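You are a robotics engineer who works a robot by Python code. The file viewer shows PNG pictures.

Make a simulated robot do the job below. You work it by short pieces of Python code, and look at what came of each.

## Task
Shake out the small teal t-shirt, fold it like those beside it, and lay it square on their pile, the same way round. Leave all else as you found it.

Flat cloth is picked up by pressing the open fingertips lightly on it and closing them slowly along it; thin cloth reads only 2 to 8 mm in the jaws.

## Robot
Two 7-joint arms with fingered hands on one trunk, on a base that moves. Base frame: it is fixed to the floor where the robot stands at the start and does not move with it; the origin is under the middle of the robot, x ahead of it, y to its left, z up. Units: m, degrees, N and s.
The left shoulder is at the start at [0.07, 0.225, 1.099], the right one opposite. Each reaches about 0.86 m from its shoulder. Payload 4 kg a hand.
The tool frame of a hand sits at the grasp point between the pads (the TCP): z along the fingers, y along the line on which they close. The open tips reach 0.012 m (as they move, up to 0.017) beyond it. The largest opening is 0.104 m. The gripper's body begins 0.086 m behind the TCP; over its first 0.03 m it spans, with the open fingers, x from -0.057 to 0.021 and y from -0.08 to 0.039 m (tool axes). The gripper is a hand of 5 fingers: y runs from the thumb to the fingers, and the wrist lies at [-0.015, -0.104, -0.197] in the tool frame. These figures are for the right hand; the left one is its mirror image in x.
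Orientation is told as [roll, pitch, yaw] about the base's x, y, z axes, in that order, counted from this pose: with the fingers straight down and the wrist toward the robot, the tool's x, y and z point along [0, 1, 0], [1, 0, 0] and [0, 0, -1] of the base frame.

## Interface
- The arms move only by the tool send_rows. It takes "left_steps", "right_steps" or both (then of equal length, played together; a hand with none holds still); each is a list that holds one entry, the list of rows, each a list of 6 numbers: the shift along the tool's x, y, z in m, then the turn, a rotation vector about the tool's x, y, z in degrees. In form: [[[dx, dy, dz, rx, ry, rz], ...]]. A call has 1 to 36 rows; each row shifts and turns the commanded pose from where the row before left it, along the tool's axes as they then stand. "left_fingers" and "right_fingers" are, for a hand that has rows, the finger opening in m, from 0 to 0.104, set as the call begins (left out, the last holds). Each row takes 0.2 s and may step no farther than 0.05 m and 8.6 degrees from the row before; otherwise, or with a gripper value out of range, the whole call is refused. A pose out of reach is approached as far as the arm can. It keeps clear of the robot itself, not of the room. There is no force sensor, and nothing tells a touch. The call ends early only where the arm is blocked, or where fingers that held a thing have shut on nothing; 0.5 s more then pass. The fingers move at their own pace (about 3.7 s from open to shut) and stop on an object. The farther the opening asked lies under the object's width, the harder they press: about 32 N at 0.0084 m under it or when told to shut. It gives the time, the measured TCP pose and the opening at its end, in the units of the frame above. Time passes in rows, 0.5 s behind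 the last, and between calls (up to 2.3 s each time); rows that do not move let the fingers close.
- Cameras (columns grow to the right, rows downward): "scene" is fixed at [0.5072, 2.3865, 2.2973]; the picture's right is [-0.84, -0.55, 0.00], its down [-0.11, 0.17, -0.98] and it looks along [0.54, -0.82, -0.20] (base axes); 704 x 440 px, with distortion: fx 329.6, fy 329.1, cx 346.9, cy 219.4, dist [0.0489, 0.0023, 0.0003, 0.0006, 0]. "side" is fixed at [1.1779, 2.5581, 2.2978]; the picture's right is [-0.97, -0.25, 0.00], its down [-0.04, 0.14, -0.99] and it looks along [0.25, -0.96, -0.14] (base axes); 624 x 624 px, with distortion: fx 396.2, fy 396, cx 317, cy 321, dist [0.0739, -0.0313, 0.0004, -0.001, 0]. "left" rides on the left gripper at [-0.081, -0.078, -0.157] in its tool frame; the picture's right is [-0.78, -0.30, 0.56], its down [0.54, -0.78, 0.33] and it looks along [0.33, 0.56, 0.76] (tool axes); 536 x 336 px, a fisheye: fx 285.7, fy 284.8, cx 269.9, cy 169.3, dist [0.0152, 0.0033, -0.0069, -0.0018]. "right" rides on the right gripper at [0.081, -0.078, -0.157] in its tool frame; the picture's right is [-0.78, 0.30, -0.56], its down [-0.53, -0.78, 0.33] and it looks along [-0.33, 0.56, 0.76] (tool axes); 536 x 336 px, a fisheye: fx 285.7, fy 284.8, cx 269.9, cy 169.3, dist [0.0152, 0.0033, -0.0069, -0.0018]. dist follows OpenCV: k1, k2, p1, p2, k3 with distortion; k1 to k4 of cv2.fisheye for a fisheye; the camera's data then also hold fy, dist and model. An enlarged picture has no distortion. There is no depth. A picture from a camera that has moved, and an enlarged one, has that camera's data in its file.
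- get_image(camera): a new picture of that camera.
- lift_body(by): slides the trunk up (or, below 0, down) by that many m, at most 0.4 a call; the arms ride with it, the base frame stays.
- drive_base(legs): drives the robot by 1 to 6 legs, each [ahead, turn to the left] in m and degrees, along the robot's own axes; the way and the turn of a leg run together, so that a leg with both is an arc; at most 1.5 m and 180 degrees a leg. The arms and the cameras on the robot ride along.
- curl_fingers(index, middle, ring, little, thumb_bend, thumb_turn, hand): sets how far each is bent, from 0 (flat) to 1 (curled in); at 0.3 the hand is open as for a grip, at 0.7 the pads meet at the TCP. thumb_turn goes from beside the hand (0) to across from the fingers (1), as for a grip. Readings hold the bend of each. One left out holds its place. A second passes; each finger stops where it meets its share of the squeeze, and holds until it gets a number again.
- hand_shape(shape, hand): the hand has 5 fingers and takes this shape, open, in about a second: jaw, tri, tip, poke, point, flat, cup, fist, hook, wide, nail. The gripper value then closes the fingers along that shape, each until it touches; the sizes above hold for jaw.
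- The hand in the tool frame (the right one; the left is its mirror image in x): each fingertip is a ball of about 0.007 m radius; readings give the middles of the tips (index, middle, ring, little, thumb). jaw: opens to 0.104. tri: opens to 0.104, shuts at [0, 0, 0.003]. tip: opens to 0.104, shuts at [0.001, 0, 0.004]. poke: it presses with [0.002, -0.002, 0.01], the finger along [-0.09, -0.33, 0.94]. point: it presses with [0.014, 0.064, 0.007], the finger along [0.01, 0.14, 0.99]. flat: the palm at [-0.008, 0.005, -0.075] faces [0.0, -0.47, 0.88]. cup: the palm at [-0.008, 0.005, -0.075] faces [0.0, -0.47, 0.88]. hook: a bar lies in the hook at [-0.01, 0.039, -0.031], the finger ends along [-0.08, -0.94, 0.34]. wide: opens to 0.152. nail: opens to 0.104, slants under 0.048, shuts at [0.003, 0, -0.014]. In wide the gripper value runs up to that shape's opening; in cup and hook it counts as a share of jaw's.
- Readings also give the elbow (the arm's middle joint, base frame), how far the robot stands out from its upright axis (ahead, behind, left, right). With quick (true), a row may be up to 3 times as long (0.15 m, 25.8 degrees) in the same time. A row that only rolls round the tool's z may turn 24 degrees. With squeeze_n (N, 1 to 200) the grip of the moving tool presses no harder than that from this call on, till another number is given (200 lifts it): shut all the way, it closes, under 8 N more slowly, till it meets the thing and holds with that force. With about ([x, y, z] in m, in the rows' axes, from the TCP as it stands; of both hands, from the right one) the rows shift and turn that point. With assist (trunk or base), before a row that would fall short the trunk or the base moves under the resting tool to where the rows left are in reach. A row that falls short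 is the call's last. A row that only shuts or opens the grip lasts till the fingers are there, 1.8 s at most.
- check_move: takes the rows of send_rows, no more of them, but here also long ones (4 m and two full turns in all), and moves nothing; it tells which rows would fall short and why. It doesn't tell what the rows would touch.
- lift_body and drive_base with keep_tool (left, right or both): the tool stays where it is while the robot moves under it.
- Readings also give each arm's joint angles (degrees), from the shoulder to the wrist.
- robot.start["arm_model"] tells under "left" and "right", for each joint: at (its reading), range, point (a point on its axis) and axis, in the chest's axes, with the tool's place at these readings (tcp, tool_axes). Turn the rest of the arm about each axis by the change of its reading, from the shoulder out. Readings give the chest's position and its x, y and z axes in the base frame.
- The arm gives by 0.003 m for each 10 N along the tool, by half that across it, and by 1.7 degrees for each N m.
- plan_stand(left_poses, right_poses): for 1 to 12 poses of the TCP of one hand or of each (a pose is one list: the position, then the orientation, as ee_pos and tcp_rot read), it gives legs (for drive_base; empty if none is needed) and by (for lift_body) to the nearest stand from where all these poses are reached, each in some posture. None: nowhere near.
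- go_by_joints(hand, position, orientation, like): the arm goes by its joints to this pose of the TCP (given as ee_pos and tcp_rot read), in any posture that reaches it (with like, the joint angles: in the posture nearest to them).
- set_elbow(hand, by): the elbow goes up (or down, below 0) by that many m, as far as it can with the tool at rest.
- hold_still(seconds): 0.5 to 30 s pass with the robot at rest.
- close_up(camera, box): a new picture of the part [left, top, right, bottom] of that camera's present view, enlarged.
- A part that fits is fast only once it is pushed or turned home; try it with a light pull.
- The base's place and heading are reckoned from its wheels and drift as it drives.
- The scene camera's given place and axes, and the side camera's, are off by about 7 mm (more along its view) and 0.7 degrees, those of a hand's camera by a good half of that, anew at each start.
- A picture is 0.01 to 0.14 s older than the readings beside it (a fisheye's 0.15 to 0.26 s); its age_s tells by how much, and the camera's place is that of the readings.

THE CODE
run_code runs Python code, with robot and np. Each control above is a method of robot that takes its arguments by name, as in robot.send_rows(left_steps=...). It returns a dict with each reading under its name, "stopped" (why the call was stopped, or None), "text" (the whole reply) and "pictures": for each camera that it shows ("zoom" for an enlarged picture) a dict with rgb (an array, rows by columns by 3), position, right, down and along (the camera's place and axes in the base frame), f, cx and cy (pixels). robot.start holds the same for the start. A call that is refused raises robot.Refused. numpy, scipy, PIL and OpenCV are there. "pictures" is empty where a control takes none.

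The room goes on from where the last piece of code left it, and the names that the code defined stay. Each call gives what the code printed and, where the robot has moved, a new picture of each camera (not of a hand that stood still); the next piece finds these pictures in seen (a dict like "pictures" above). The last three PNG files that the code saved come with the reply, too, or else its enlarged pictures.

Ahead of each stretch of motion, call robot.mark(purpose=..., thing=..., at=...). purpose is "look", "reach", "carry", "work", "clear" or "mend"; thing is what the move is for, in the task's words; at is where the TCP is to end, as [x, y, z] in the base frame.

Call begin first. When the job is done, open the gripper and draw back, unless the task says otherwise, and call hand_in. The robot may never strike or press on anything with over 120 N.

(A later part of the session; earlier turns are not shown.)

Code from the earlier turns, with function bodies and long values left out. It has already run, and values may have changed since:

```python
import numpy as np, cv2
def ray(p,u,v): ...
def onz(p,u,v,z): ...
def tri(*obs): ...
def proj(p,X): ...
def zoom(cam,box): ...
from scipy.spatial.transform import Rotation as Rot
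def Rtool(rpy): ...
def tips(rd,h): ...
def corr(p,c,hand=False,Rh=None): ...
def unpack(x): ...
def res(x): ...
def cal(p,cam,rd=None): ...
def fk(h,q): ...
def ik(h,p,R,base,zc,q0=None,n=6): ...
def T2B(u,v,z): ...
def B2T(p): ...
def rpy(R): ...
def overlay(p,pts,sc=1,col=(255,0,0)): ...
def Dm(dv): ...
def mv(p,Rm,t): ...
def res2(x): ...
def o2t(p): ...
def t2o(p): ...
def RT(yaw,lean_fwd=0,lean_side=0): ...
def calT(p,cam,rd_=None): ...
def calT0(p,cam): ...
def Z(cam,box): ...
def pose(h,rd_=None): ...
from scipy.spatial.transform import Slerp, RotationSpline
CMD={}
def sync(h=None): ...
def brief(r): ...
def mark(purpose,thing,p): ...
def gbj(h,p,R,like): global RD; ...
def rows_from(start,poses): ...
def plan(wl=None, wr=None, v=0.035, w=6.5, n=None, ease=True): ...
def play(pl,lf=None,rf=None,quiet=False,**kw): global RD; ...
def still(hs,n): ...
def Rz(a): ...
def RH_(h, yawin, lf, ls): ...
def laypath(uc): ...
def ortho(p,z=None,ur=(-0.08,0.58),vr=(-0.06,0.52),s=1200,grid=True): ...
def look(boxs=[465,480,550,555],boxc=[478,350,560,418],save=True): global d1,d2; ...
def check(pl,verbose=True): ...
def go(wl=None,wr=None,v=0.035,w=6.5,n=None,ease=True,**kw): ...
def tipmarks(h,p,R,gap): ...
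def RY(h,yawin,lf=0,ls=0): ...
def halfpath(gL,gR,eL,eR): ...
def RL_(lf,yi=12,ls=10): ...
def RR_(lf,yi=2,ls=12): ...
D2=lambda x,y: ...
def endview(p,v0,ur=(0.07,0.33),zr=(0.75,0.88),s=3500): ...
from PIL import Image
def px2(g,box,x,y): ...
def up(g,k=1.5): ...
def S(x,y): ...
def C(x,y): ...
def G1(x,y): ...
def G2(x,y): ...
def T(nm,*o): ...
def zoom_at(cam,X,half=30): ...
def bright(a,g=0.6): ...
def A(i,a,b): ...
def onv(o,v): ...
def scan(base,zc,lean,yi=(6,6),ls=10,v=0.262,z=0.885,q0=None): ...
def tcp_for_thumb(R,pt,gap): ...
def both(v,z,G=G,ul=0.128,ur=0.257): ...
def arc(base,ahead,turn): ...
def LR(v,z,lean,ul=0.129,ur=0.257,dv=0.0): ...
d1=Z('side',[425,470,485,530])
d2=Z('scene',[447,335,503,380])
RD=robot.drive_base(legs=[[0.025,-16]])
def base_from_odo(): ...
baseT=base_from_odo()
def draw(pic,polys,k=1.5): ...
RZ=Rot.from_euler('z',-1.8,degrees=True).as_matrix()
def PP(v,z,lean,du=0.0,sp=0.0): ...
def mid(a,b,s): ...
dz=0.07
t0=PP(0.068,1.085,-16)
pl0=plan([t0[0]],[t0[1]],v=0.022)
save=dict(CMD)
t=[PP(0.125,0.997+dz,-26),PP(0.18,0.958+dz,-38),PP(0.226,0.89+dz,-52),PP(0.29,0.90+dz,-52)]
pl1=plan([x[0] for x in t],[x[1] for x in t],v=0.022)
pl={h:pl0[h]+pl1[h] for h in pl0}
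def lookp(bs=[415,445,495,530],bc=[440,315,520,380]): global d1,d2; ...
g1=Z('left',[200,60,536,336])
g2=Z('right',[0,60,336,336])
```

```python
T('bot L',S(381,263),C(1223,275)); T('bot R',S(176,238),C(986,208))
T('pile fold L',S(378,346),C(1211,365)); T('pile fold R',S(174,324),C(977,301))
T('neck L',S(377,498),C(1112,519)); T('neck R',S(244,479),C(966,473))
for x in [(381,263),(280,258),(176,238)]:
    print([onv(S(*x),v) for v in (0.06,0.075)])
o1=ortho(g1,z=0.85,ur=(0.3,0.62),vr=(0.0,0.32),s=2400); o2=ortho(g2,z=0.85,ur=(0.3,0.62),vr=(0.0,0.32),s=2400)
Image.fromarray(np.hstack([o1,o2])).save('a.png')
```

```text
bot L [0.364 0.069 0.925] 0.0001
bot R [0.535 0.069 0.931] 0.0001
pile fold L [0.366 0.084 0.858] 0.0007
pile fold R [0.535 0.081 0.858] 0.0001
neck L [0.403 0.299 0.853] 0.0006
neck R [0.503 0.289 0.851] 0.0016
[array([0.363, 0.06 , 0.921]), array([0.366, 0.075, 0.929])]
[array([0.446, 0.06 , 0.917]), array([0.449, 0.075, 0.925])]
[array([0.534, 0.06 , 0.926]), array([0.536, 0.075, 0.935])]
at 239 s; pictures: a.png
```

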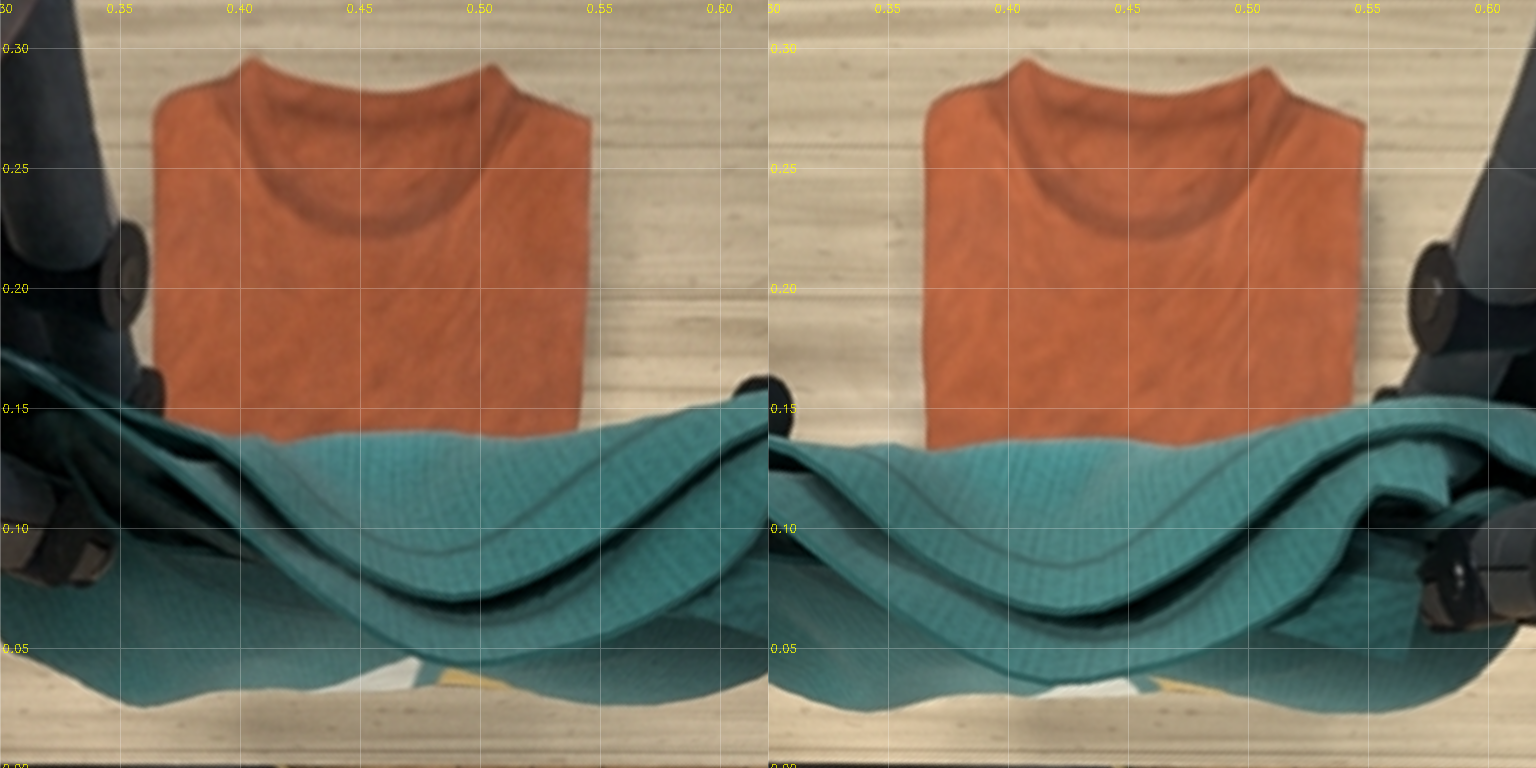

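```python
t=[PP(0.122,0.998,-26),PP(0.172,0.966,-37)]
mark('carry','small teal t-shirt',t[-1][0][0])
old=dict(CMD); z0=RD['chest position'][2]
RD=robot.lift_body(by=-0.073); sync(); brief(RD)
pl=plan([x[0] for x in t],[x[1] for x in t],v=0.014,w=4)
if check(pl):
    play(pl)
    lookp()
    g1=Z('left',[200,60,536,336]); g2=Z('right',[0,60,336,336])
    Image.fromarray(bright(np.hstack([up(g1),up(g2)]),0.8)).save('c.png')
```

```text
t=240.4 stopped=None 
 left p=[0.386 0.071 1.013] rpy=[-10.7  14.5  78. ] gap=0.0000 q=[  48.    3.  -71.  120.   29. -115.   95.] err=[0. 0. 0.]
 right p=[0.514 0.065 1.013] rpy=[10.8 15.3 91.2] gap=0.0000 q=[ 18.  58. -22. 135.  62. -87.  39.] err=[0. 0. 0.] 
 chest z 1.291 [] {}
check 10 every row is in reach
t=242.8 stopped=None 
 left p=[0.389 0.176 0.965] rpy=[-15.3  34.8  76. ] gap=0.0000 q=[ 57.  13. -68.  94.  58. -91.  81.] err=[ 0.     0.001 -0.001]
 right p=[0.517 0.169 0.965] rpy=[12.4 36.6 92.1] gap=0.0000 q=[  43.   35.  -40.   95.   62. -103.   29.] err=[-0.001  0.    -0.001] 
 chest z 1.29 [] {"left joints allow a turn about the tool's z of": [150.0, -100.0], "right joints allow a turn about the tool's z of": [130.0, -100.0]}
at 243 s; pictures: scene, right, left, side, b.png, c.png
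```

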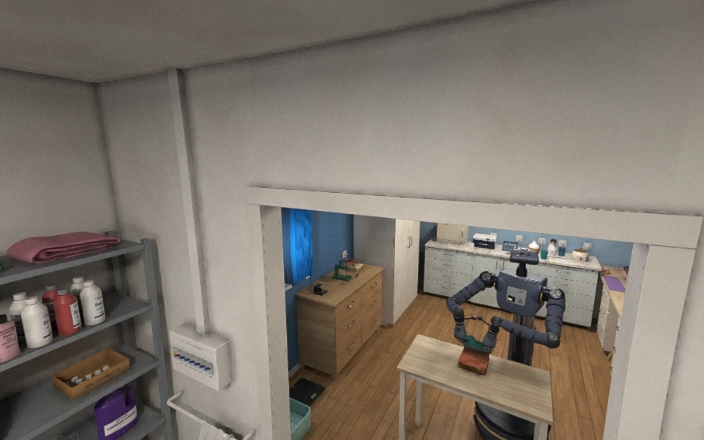

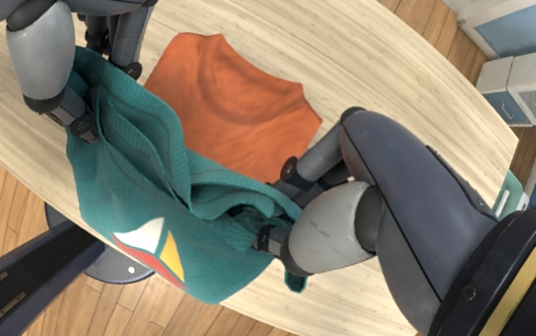

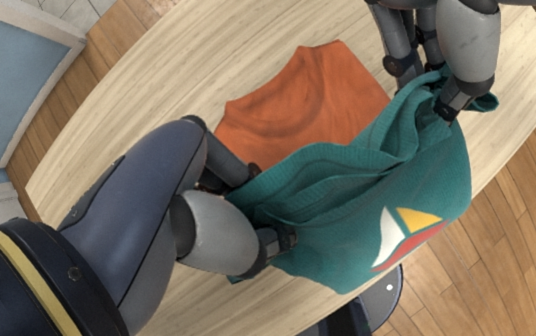

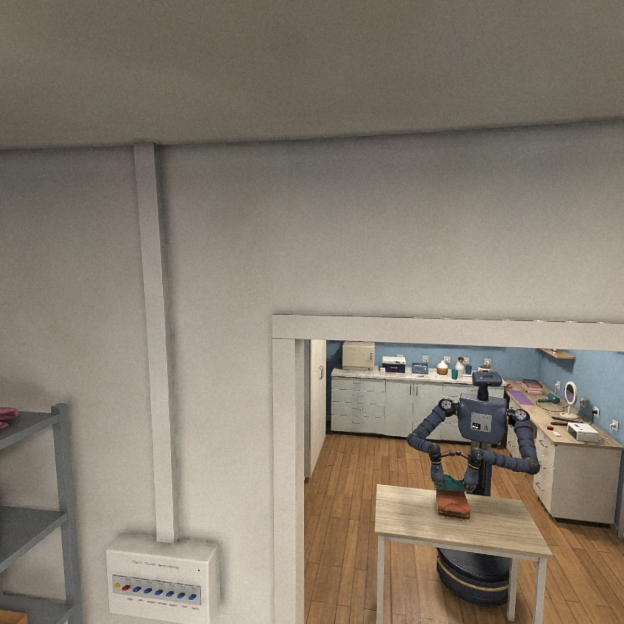

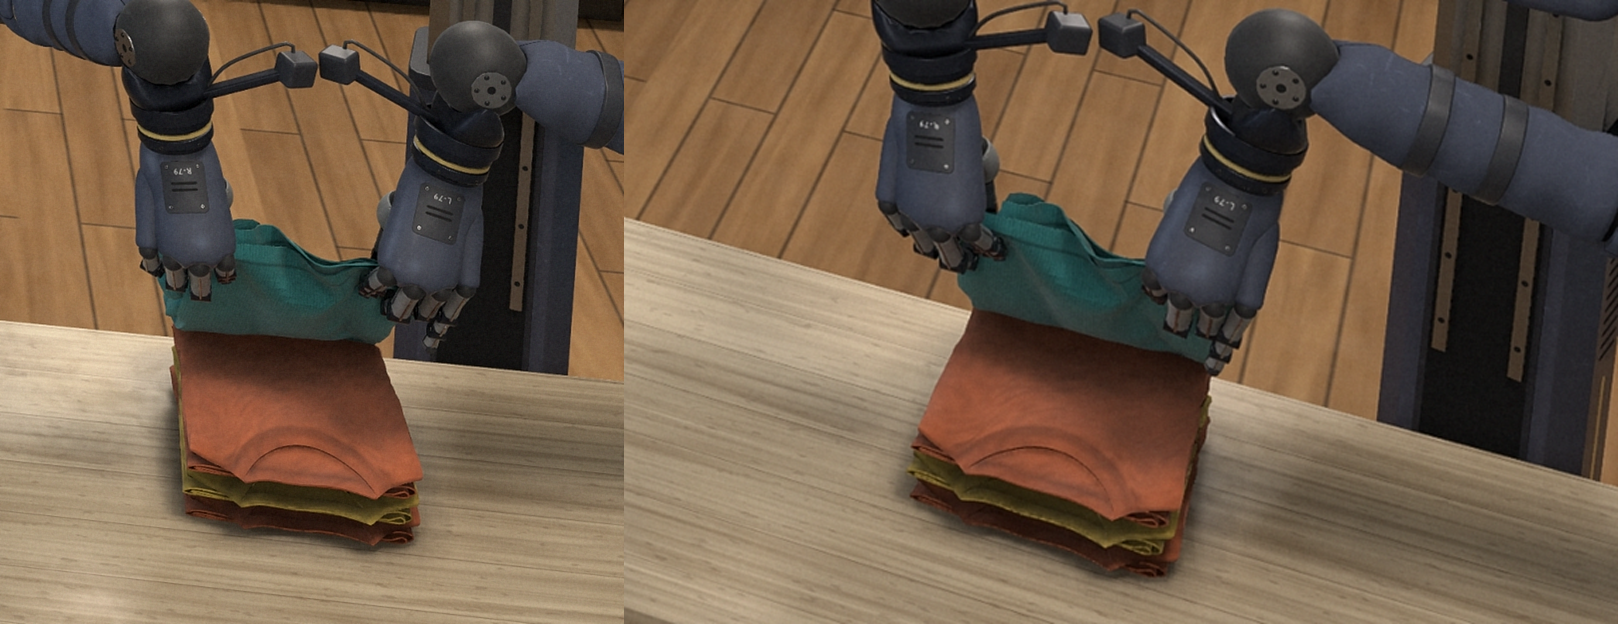

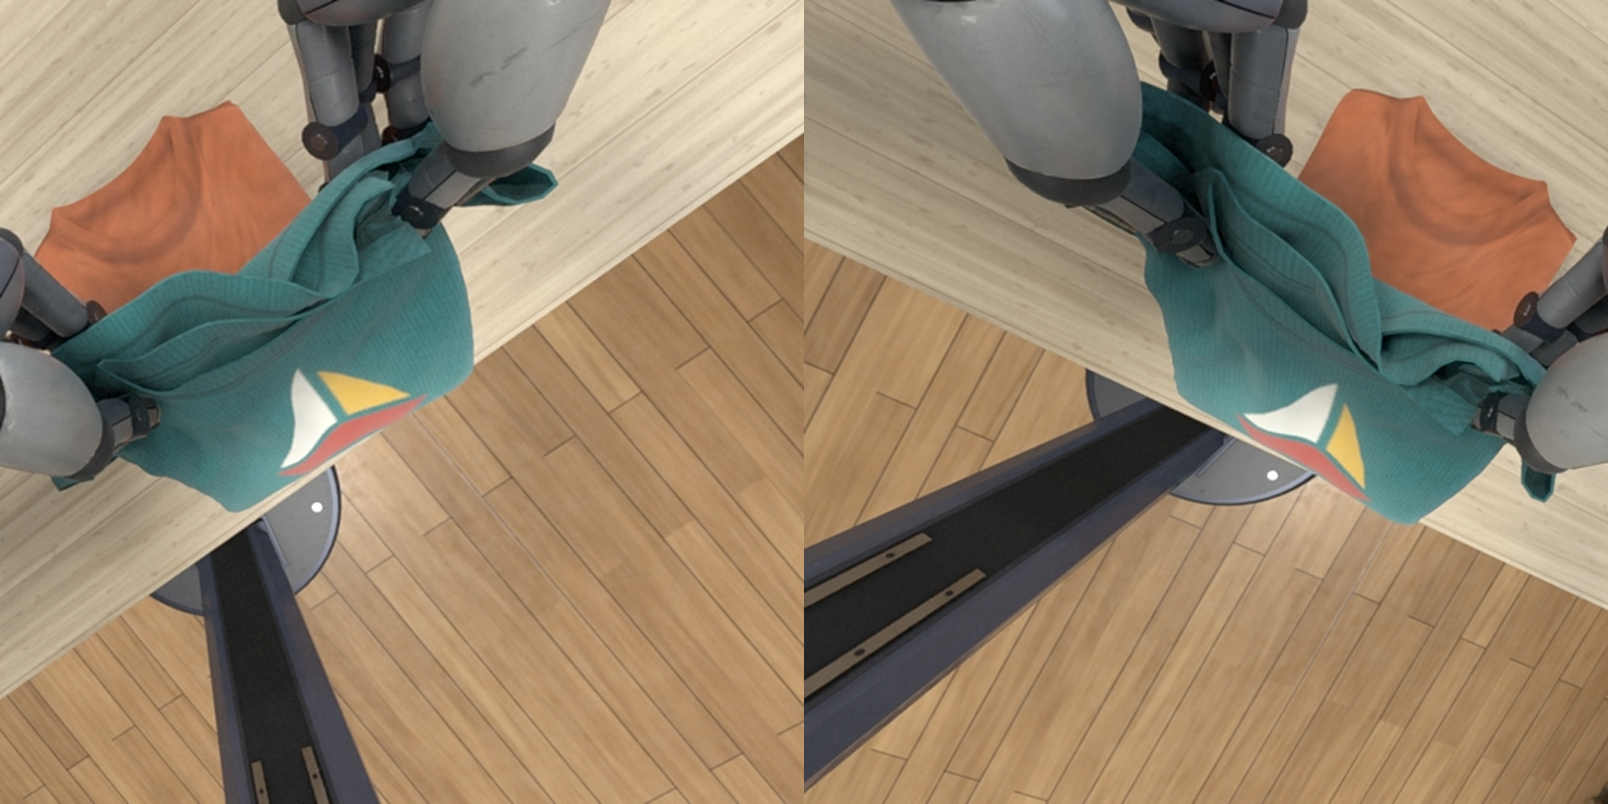

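```python
T('sail top',G1(299,368),G2(1337,383)); T('hull L',G1(279,475),G2(1239,416)); T('hull R',G1(426,396),G2(1367,499)); T('fold L',G1(232,510),G2(1180,395)); T('fold R',G1(470,378),G2(1410,522))
T('flap R',G1(555,182),G2(1545,500)); T('neck R',G1(408,257),G2(1462,434)); T('neck L',G1(100,362),G2(1210,170))
for h in ['left','right']:
    p,Rm=pose(h); print((p+ (Rm@np.array(RD[h+'_fingertips']).T).T).round(4), RD[h+'_bend'])
for lean in (-45,-52):
    tt=PP(0.228,0.889,lean)
    for h,x in zip(['left','right'],tt): print(lean,h,(x[0]+(x[1]@np.array(RD[h+'_fingertips']).T).T).round(3).tolist())
```

```text
sail top [0.457 0.123 0.93 ] 0.0006
hull L [0.409 0.054 0.872] 0.0001
hull R [0.503 0.058 0.902] 0.0001
fold L [0.366 0.043 0.855] 0.0016
fold R [0.547 0.022 0.85 ] 0.0014
flap R [0.558 0.14  0.988] 0.0
neck R [0.521 0.139 0.955] 0.0014
neck L [0.395 0.193 0.998] 0.0002
[[0.397 0.176 0.961]
 [0.379 0.175 0.956]
 [0.364 0.178 0.96 ]
 [0.354 0.217 0.943]
 [0.387 0.164 0.971]] [0.7, 0.7, 0.72, 0.46, 0.68, 1.0]
[[0.51  0.17  0.962]
 [0.527 0.167 0.955]
 [0.543 0.166 0.959]
 [0.56  0.174 0.967]
 [0.519 0.157 0.97 ]] [0.7, 0.7, 0.72, 0.72, 0.68, 1.0]
-45 left [[0.398, 0.231, 0.885], [0.381, 0.229, 0.88], [0.365, 0.232, 0.883], [0.355, 0.268, 0.861], [0.389, 0.221, 0.896]]
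-45 right [[0.512, 0.225, 0.886], [0.529, 0.222, 0.879], [0.545, 0.221, 0.883], [0.562, 0.23, 0.89], [0.521, 0.213, 0.896]]
-52 left [[0.398, 0.23, 0.885], [0.381, 0.228, 0.88], [0.365, 0.232, 0.883], [0.355, 0.265, 0.857], [0.389, 0.221, 0.897]]
-52 right [[0.512, 0.225, 0.886], [0.529, 0.22, 0.88], [0.545, 0.221, 0.884], [0.562, 0.23, 0.889], [0.521, 0.214, 0.897]]
at 243 s; pictures: none, as the robot has not moved
```

```python
t=[PP(0.209,0.928,-43),PP(0.231,0.894,-48)]
mark('carry','small teal t-shirt',t[-1][0][0])
pl=plan([x[0] for x in t],[x[1] for x in t],v=0.014,w=4)
if check(pl):
    play(pl)
    lookp([420,460,490,530],[442,325,512,380])
    g1=Z('left',[200,60,536,336]); g2=Z('right',[0,60,336,336])
    Image.fromarray(bright(np.hstack([up(g1),up(g2)]),0.8)).save('c.png')
    o1=ortho(g1,z=0.878,ur=(0.3,0.62),vr=(0.0,0.32),s=2400); o2=ortho(g2,z=0.878,ur=(0.3,0.62),vr=(0.0,0.32),s=2400)
    Image.fromarray(np.hstack([o1,o2])).save('a.png')
```

```text
check 9 every row is in reach
t=245.3 stopped=None 
 left p=[0.391 0.234 0.894] rpy=[-18.2  45.5  74.2] gap=0.0000 q=[ 55.   7. -66.  64.  66. -84.  60.] err=[-0. -0. -0.]
 right p=[0.518 0.227 0.893] rpy=[13.2 47.3 92.8] gap=0.0000 q=[ 52.  20. -47.  59.  58. -99.  16.] err=[-0.001 -0.001 -0.001] 
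 chest z 1.2901 [] {"left joints allow a turn about the tool's z of": [90.0, -50.0], "right joints allow a turn about the tool's z of": [80.0, -50.0]}
at 246 s; pictures: scene, right, left, side, b.png, c.png, a.png
```

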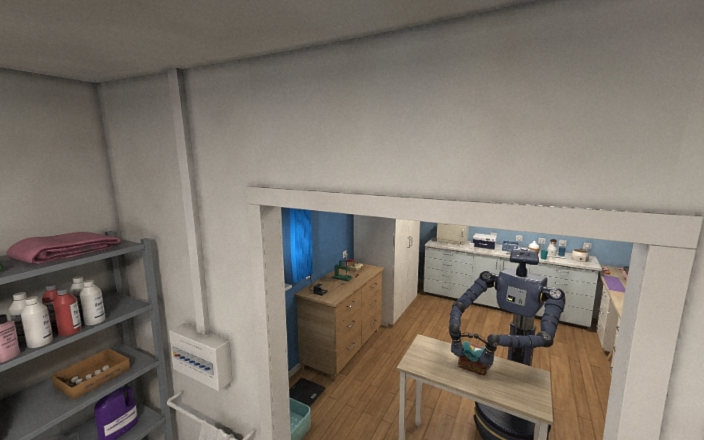

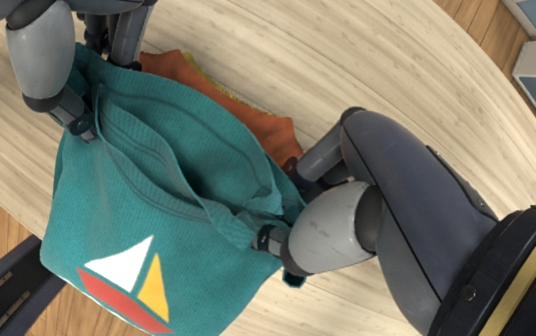

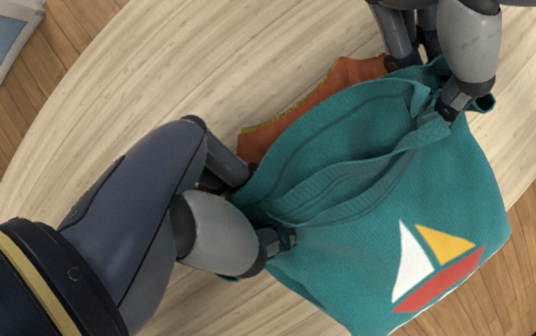

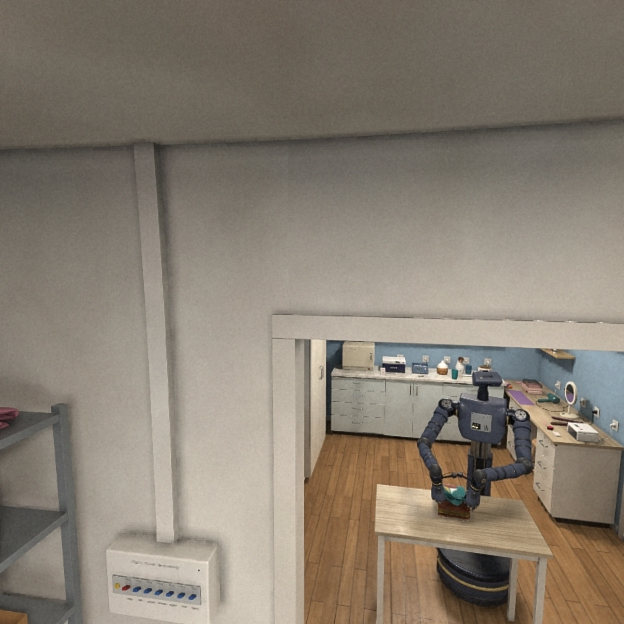

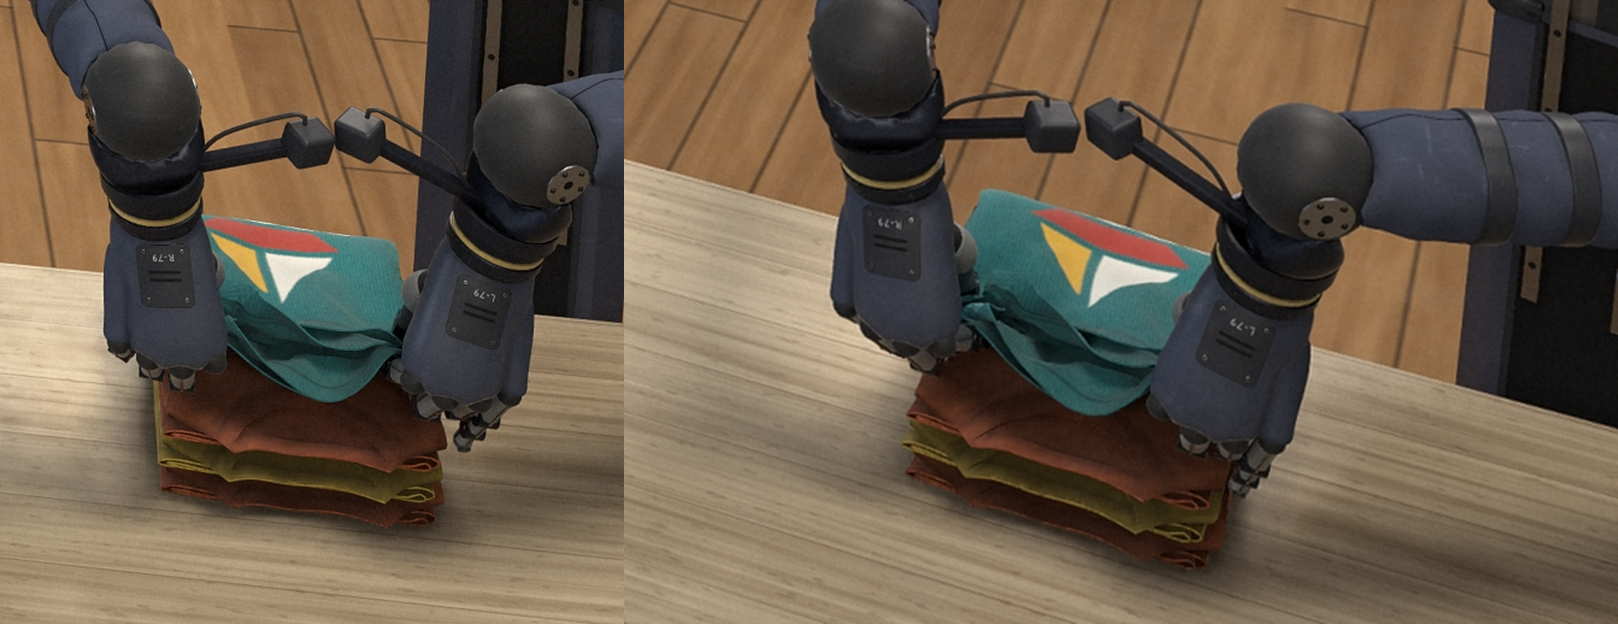

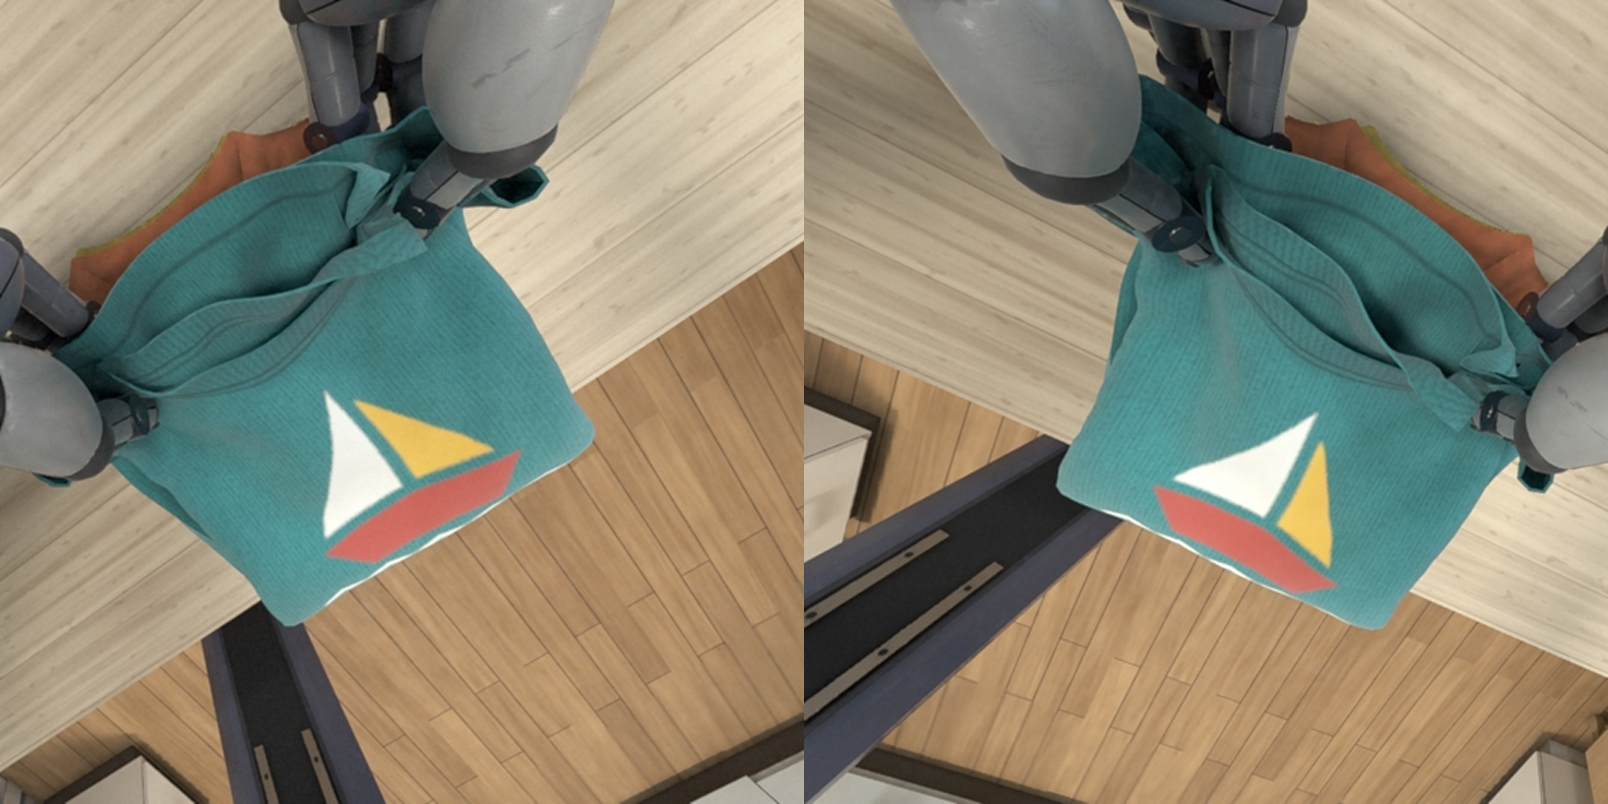

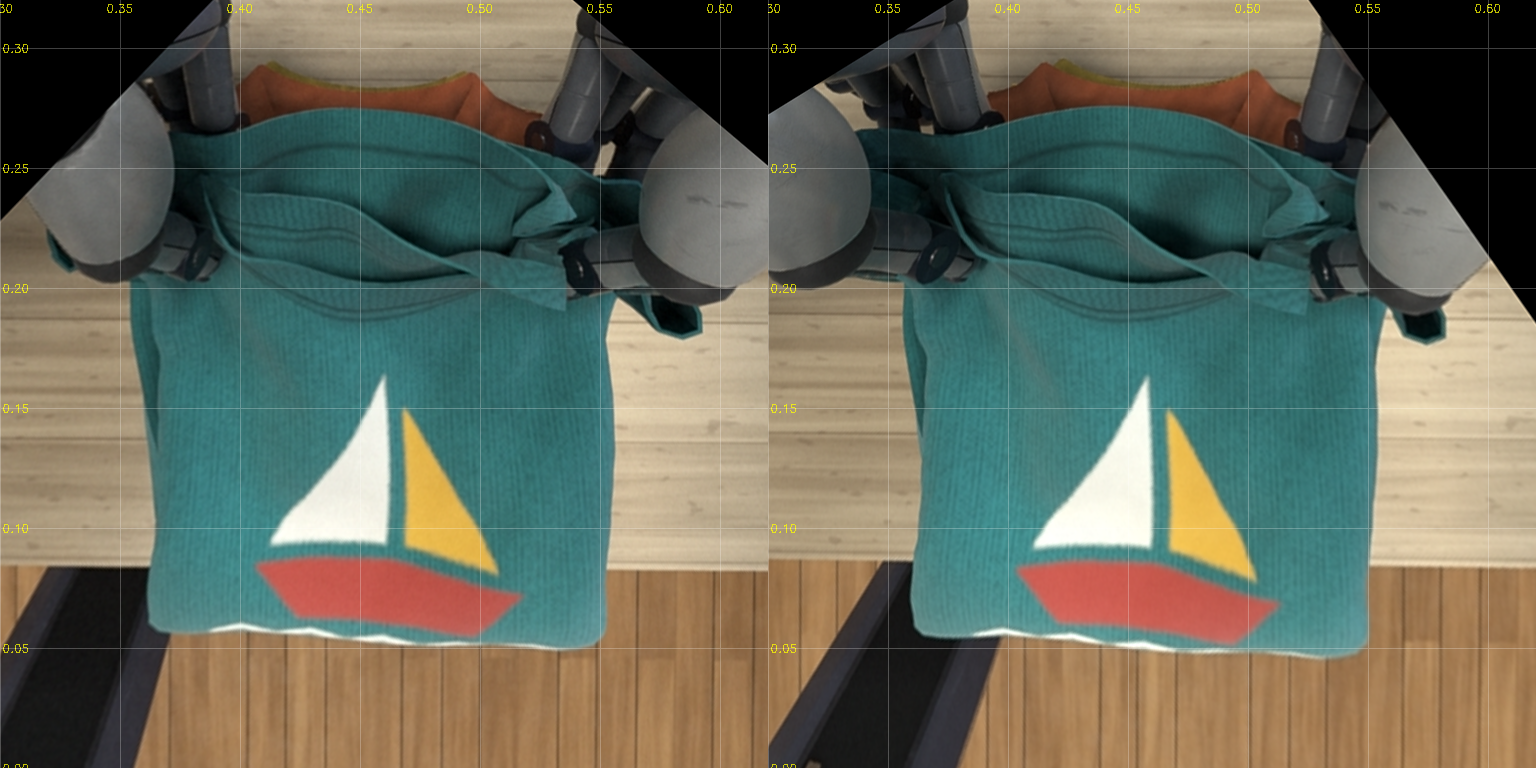

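```python
for nm,s,c,a,b in [('sail top',(282,302),(1090,306),(325,391),(1317,412)),('sail L',(332,259),(1186,274),(325,539),(1173,482)),('hull R',None,(1034,210),(520,451),(1335,583)),('hull L',(337,250),(1198,264),(327,555),(1154,488)),('yellow R',(211,234),(1041,224),(492,450),(1331,567)),('yellow top',(267,293),(1078,292),(356,401),(1322,441)),('foldL',(396,242),None,(285,625),(1058,490)),('foldR',None,(983,190),(594,440),(1375,628))]:
    T(nm+' hand',G1(*a),G2(*b))
    if s and c: T('   fixed',S(*s),C(*c))
    T('   all',*([S(*s)] if s else []),*([C(*c)] if c else []),G1(*a),G2(*b))
T('hem mid',S(325,401),C(1100,414))
T('pile neck L',S(392,472),C(1148,500)); T('pile neck R',S(230,450),C(968,447))
```

```text
sail top hand [0.459 0.17  0.887] 0.0002
   fixed [0.456 0.175 0.892] 0.0
   all [0.458 0.172 0.89 ] 0.0018
sail L hand [0.412 0.094 0.881] 0.0009
   fixed [0.41  0.097 0.882] 0.0008
   all [0.411 0.094 0.88 ] 0.0014
hull R hand [0.507 0.1   0.903] 0.0001
   all [0.505 0.102 0.904] 0.0023
hull L hand [0.409 0.095 0.889] 0.0004
   fixed [0.405 0.084 0.883] 0.0015
   all [0.406 0.09  0.885] 0.0029
yellow R hand [0.503 0.092 0.889] 0.0005
   fixed [0.496 0.116 0.903] 0.0
   all [0.498 0.107 0.9  ] 0.0037
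yellow top hand [0.467 0.155 0.885] 0.0005
   fixed [0.465 0.166 0.893] 0.0006
   all [0.466 0.158 0.888] 0.0026
foldL hand [0.361 0.055 0.875] 0.0013
   all [0.36  0.052 0.873] 0.0016
foldR hand [0.54  0.07  0.893] 0.0003
   all [0.541 0.067 0.889] 0.0022
hem mid [0.438 0.246 0.865] 0.0003
pile neck L [0.402 0.293 0.849] 0.0002
pile neck R [0.504 0.294 0.852] 0.0013
at 246 s; pictures: none, as the robot has not moved
```

```python
t=PP(0.243,0.894,-48)
p1=plan([t[0]],[t[1]],n=2,ease=False)
save=dict(CMD); CMD['left'],CMD['right']=t
tt=[PP(0.28,0.893,-38),PP(0.325,0.891,-25)]
p2=plan([x[0] for x in tt],[x[1] for x in tt],v=0.011,w=4)
CMD.update(save)
print(len(p2['left']))
if check({h:p1[h]+p2[h] for h in p1}):
    mark('carry','small teal t-shirt',t[0][0]); play(p1,quiet=True)
    mark('clear','small teal t-shirt',tt[-1][0][0])
    play({h:[CMD[h]]*5+p2[h] for h in p2},lf=0.028,rf=0.028)
    lookp([420,460,490,530],[442,325,512,380])
    g1=Z('left',[200,60,536,336]); g2=Z('right',[0,60,336,336])
    Image.fromarray(bright(np.hstack([up(g1),up(g2)]),0.8)).save('c.png')
    o1=ortho(g1,z=0.878,ur=(0.3,0.62),vr=(0.0,0.34),s=2400); o2=ortho(g2,z=0.878,ur=(0.3,0.62),vr=(0.0,0.34),s=2400)
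    Image.fromarray(np.hstack([o1,o2])).save('a.png')
```

```text
9
check 11 every row is in reach
t=252.8 stopped=None 
 left p=[0.394 0.329 0.89 ] rpy=[-12.4  23.2  77.2] gap=0.0290 q=[ 60.   8. -71.  62.  52. -71.  60.] err=[-0.     0.001 -0.001]
 right p=[0.521 0.322 0.89 ] rpy=[11.4 24.5 91.6] gap=0.0283 q=[ 53.  18. -44.  56.  52. -78.  10.] err=[-0.001  0.    -0.001] 
 chest z 1.2901 [] {"left joints allow a turn about the tool's z of": [80.0, -50.0], "right joints allow a turn about the tool's z of": [80.0, -40.0]}
at 253 s; pictures: scene, right, left, side, b.png, c.png, a.png
```

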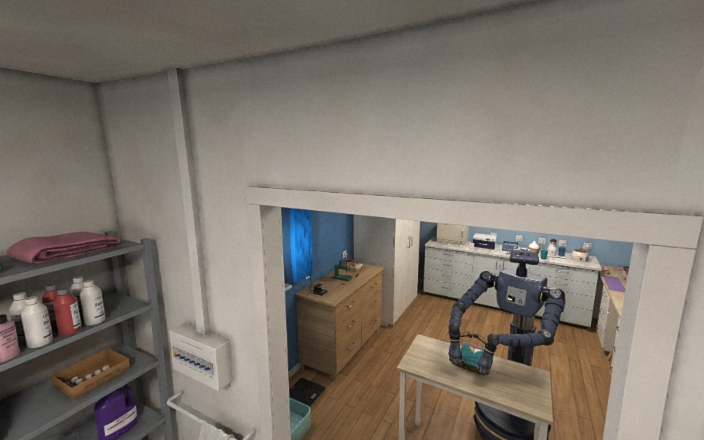

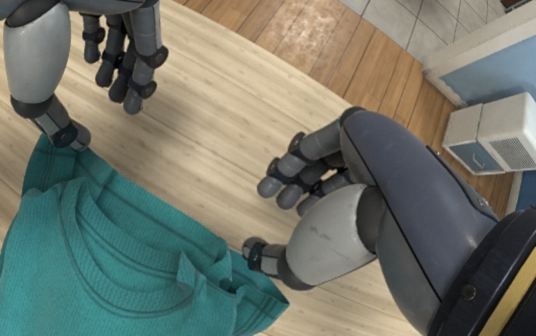

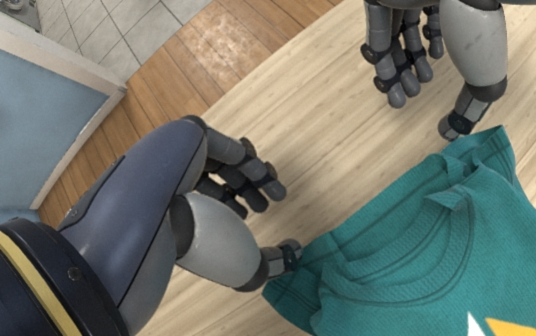

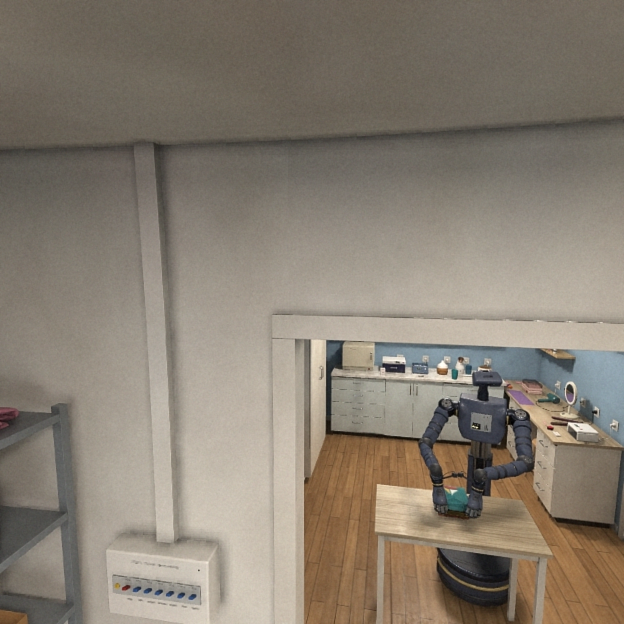

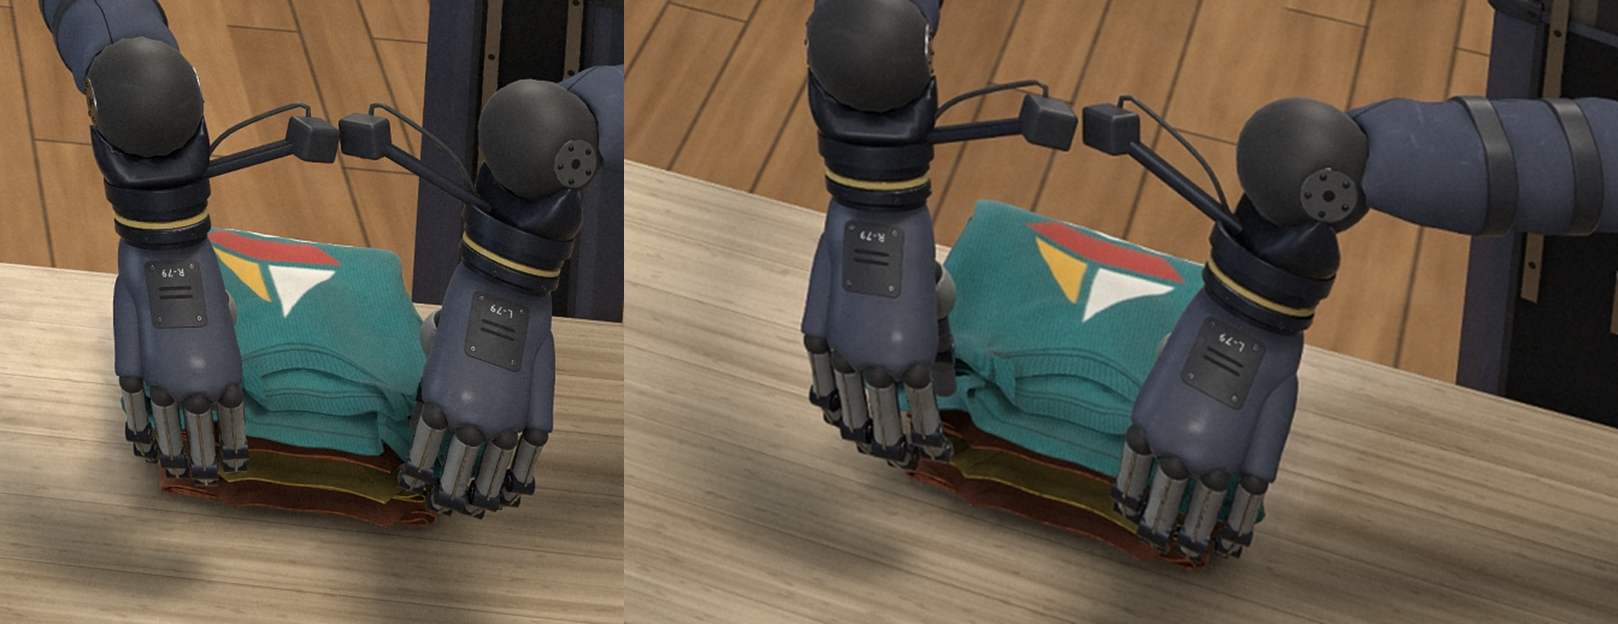

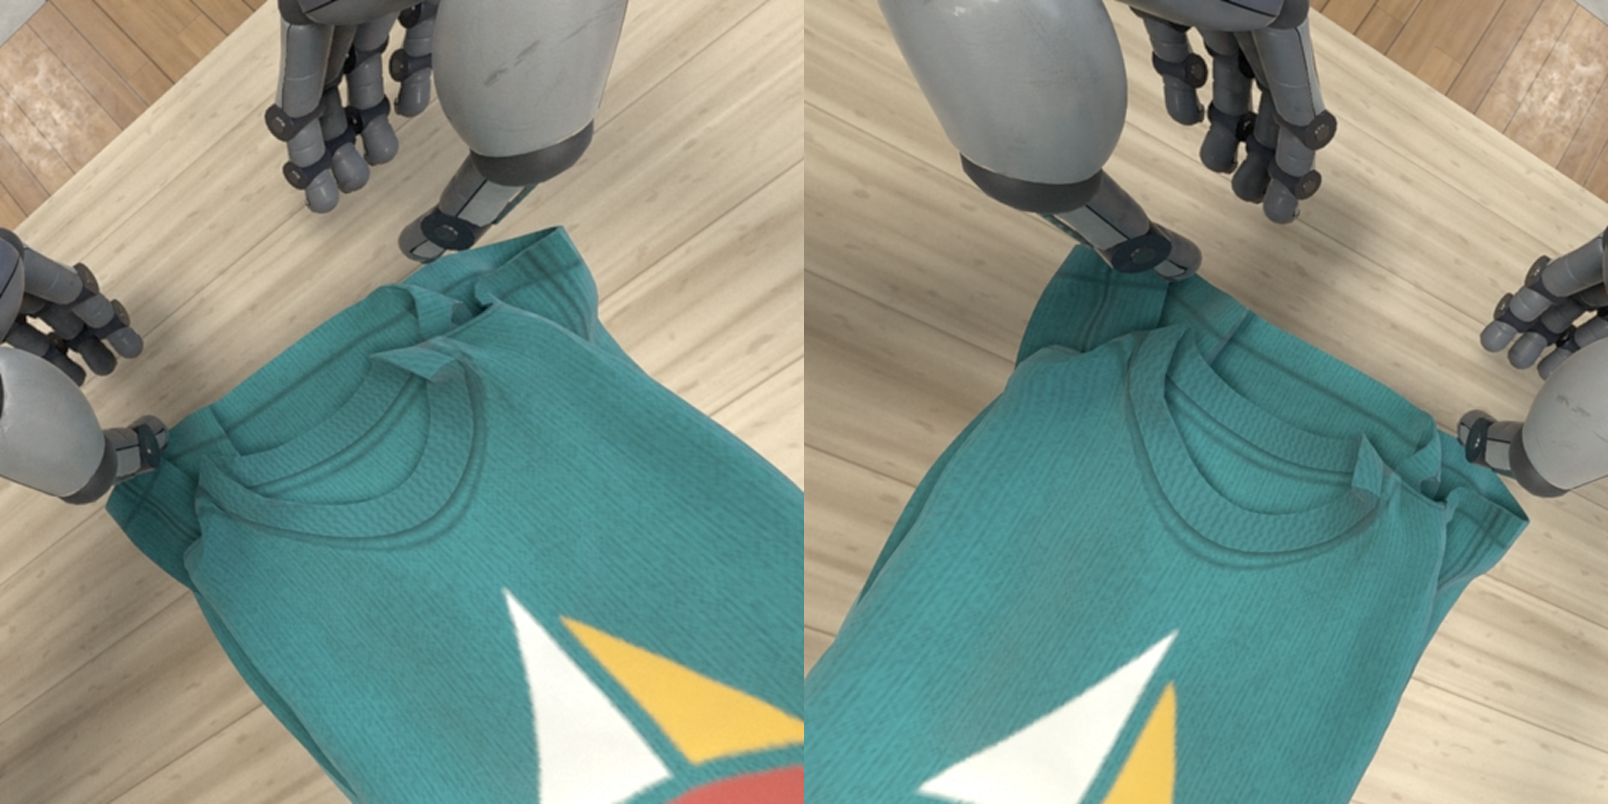

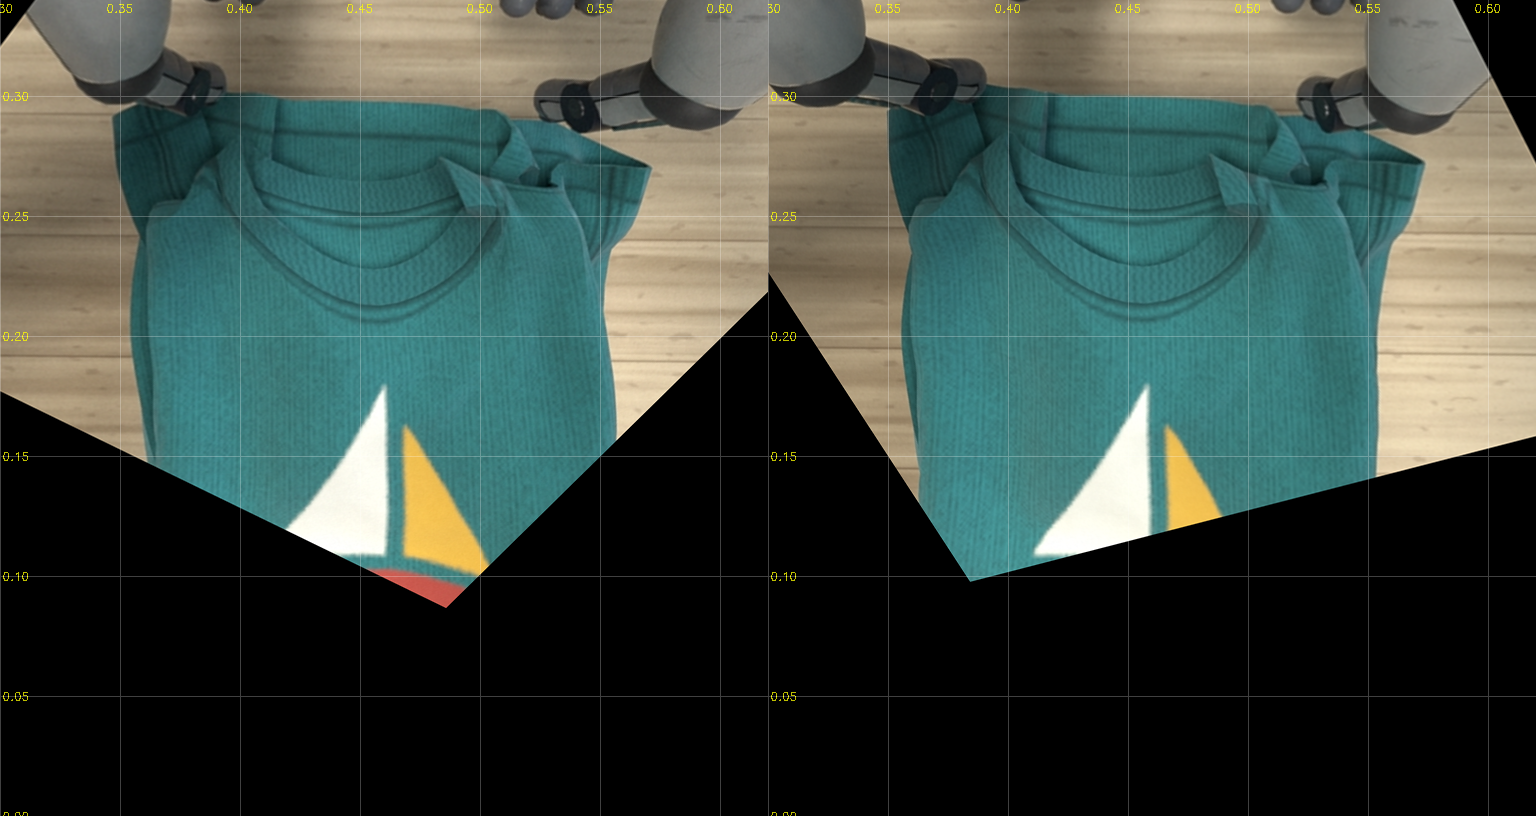

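```python
zs=[zoom_at(c,X,62) for X in [(0.385,0.265,0.872),(0.535,0.26,0.872)] for c in ['left','right']]
Image.fromarray(bright(np.hstack([up(zs[0]),up(zs[1])]),0.85)).save('a.png')
Image.fromarray(bright(np.hstack([up(zs[2]),up(zs[3])]),0.85)).save('b.png')
T('hem L',G1(107,507),G2(1078,243)); T('hem R',G1(562,227),G2(1528,520)); T('neck L',G1(203,455),G2(1185,325)); T('neck R',G1(370,355),G2(1365,432))
T('sh L',G1(187,560),G2(1050,348)); T('sh R',G1(482,280),G2(1455,488)); T('flap L',G1(213,404),G2(1251,310)); T('sail',G1(505,590),G2(1177,630))
T('neckline',G1(410,525),G2(1225,545))
```

```text
hem L [0.343 0.291 0.867] 0.0018
hem R [0.58  0.268 0.864] 0.0013
neck L [0.4   0.284 0.88 ] 0.0006
neck R [0.485 0.274 0.87 ] 0.001
sh L [0.366 0.255 0.881] 0.0014
sh R [0.53  0.274 0.89 ] 0.0002
flap L [0.418 0.3   0.88 ] 0.0017
sail [0.459 0.185 0.885] 0.0006
neckline [0.453 0.19  0.831] 0.001
at 253 s; pictures: a.png, b.png
```

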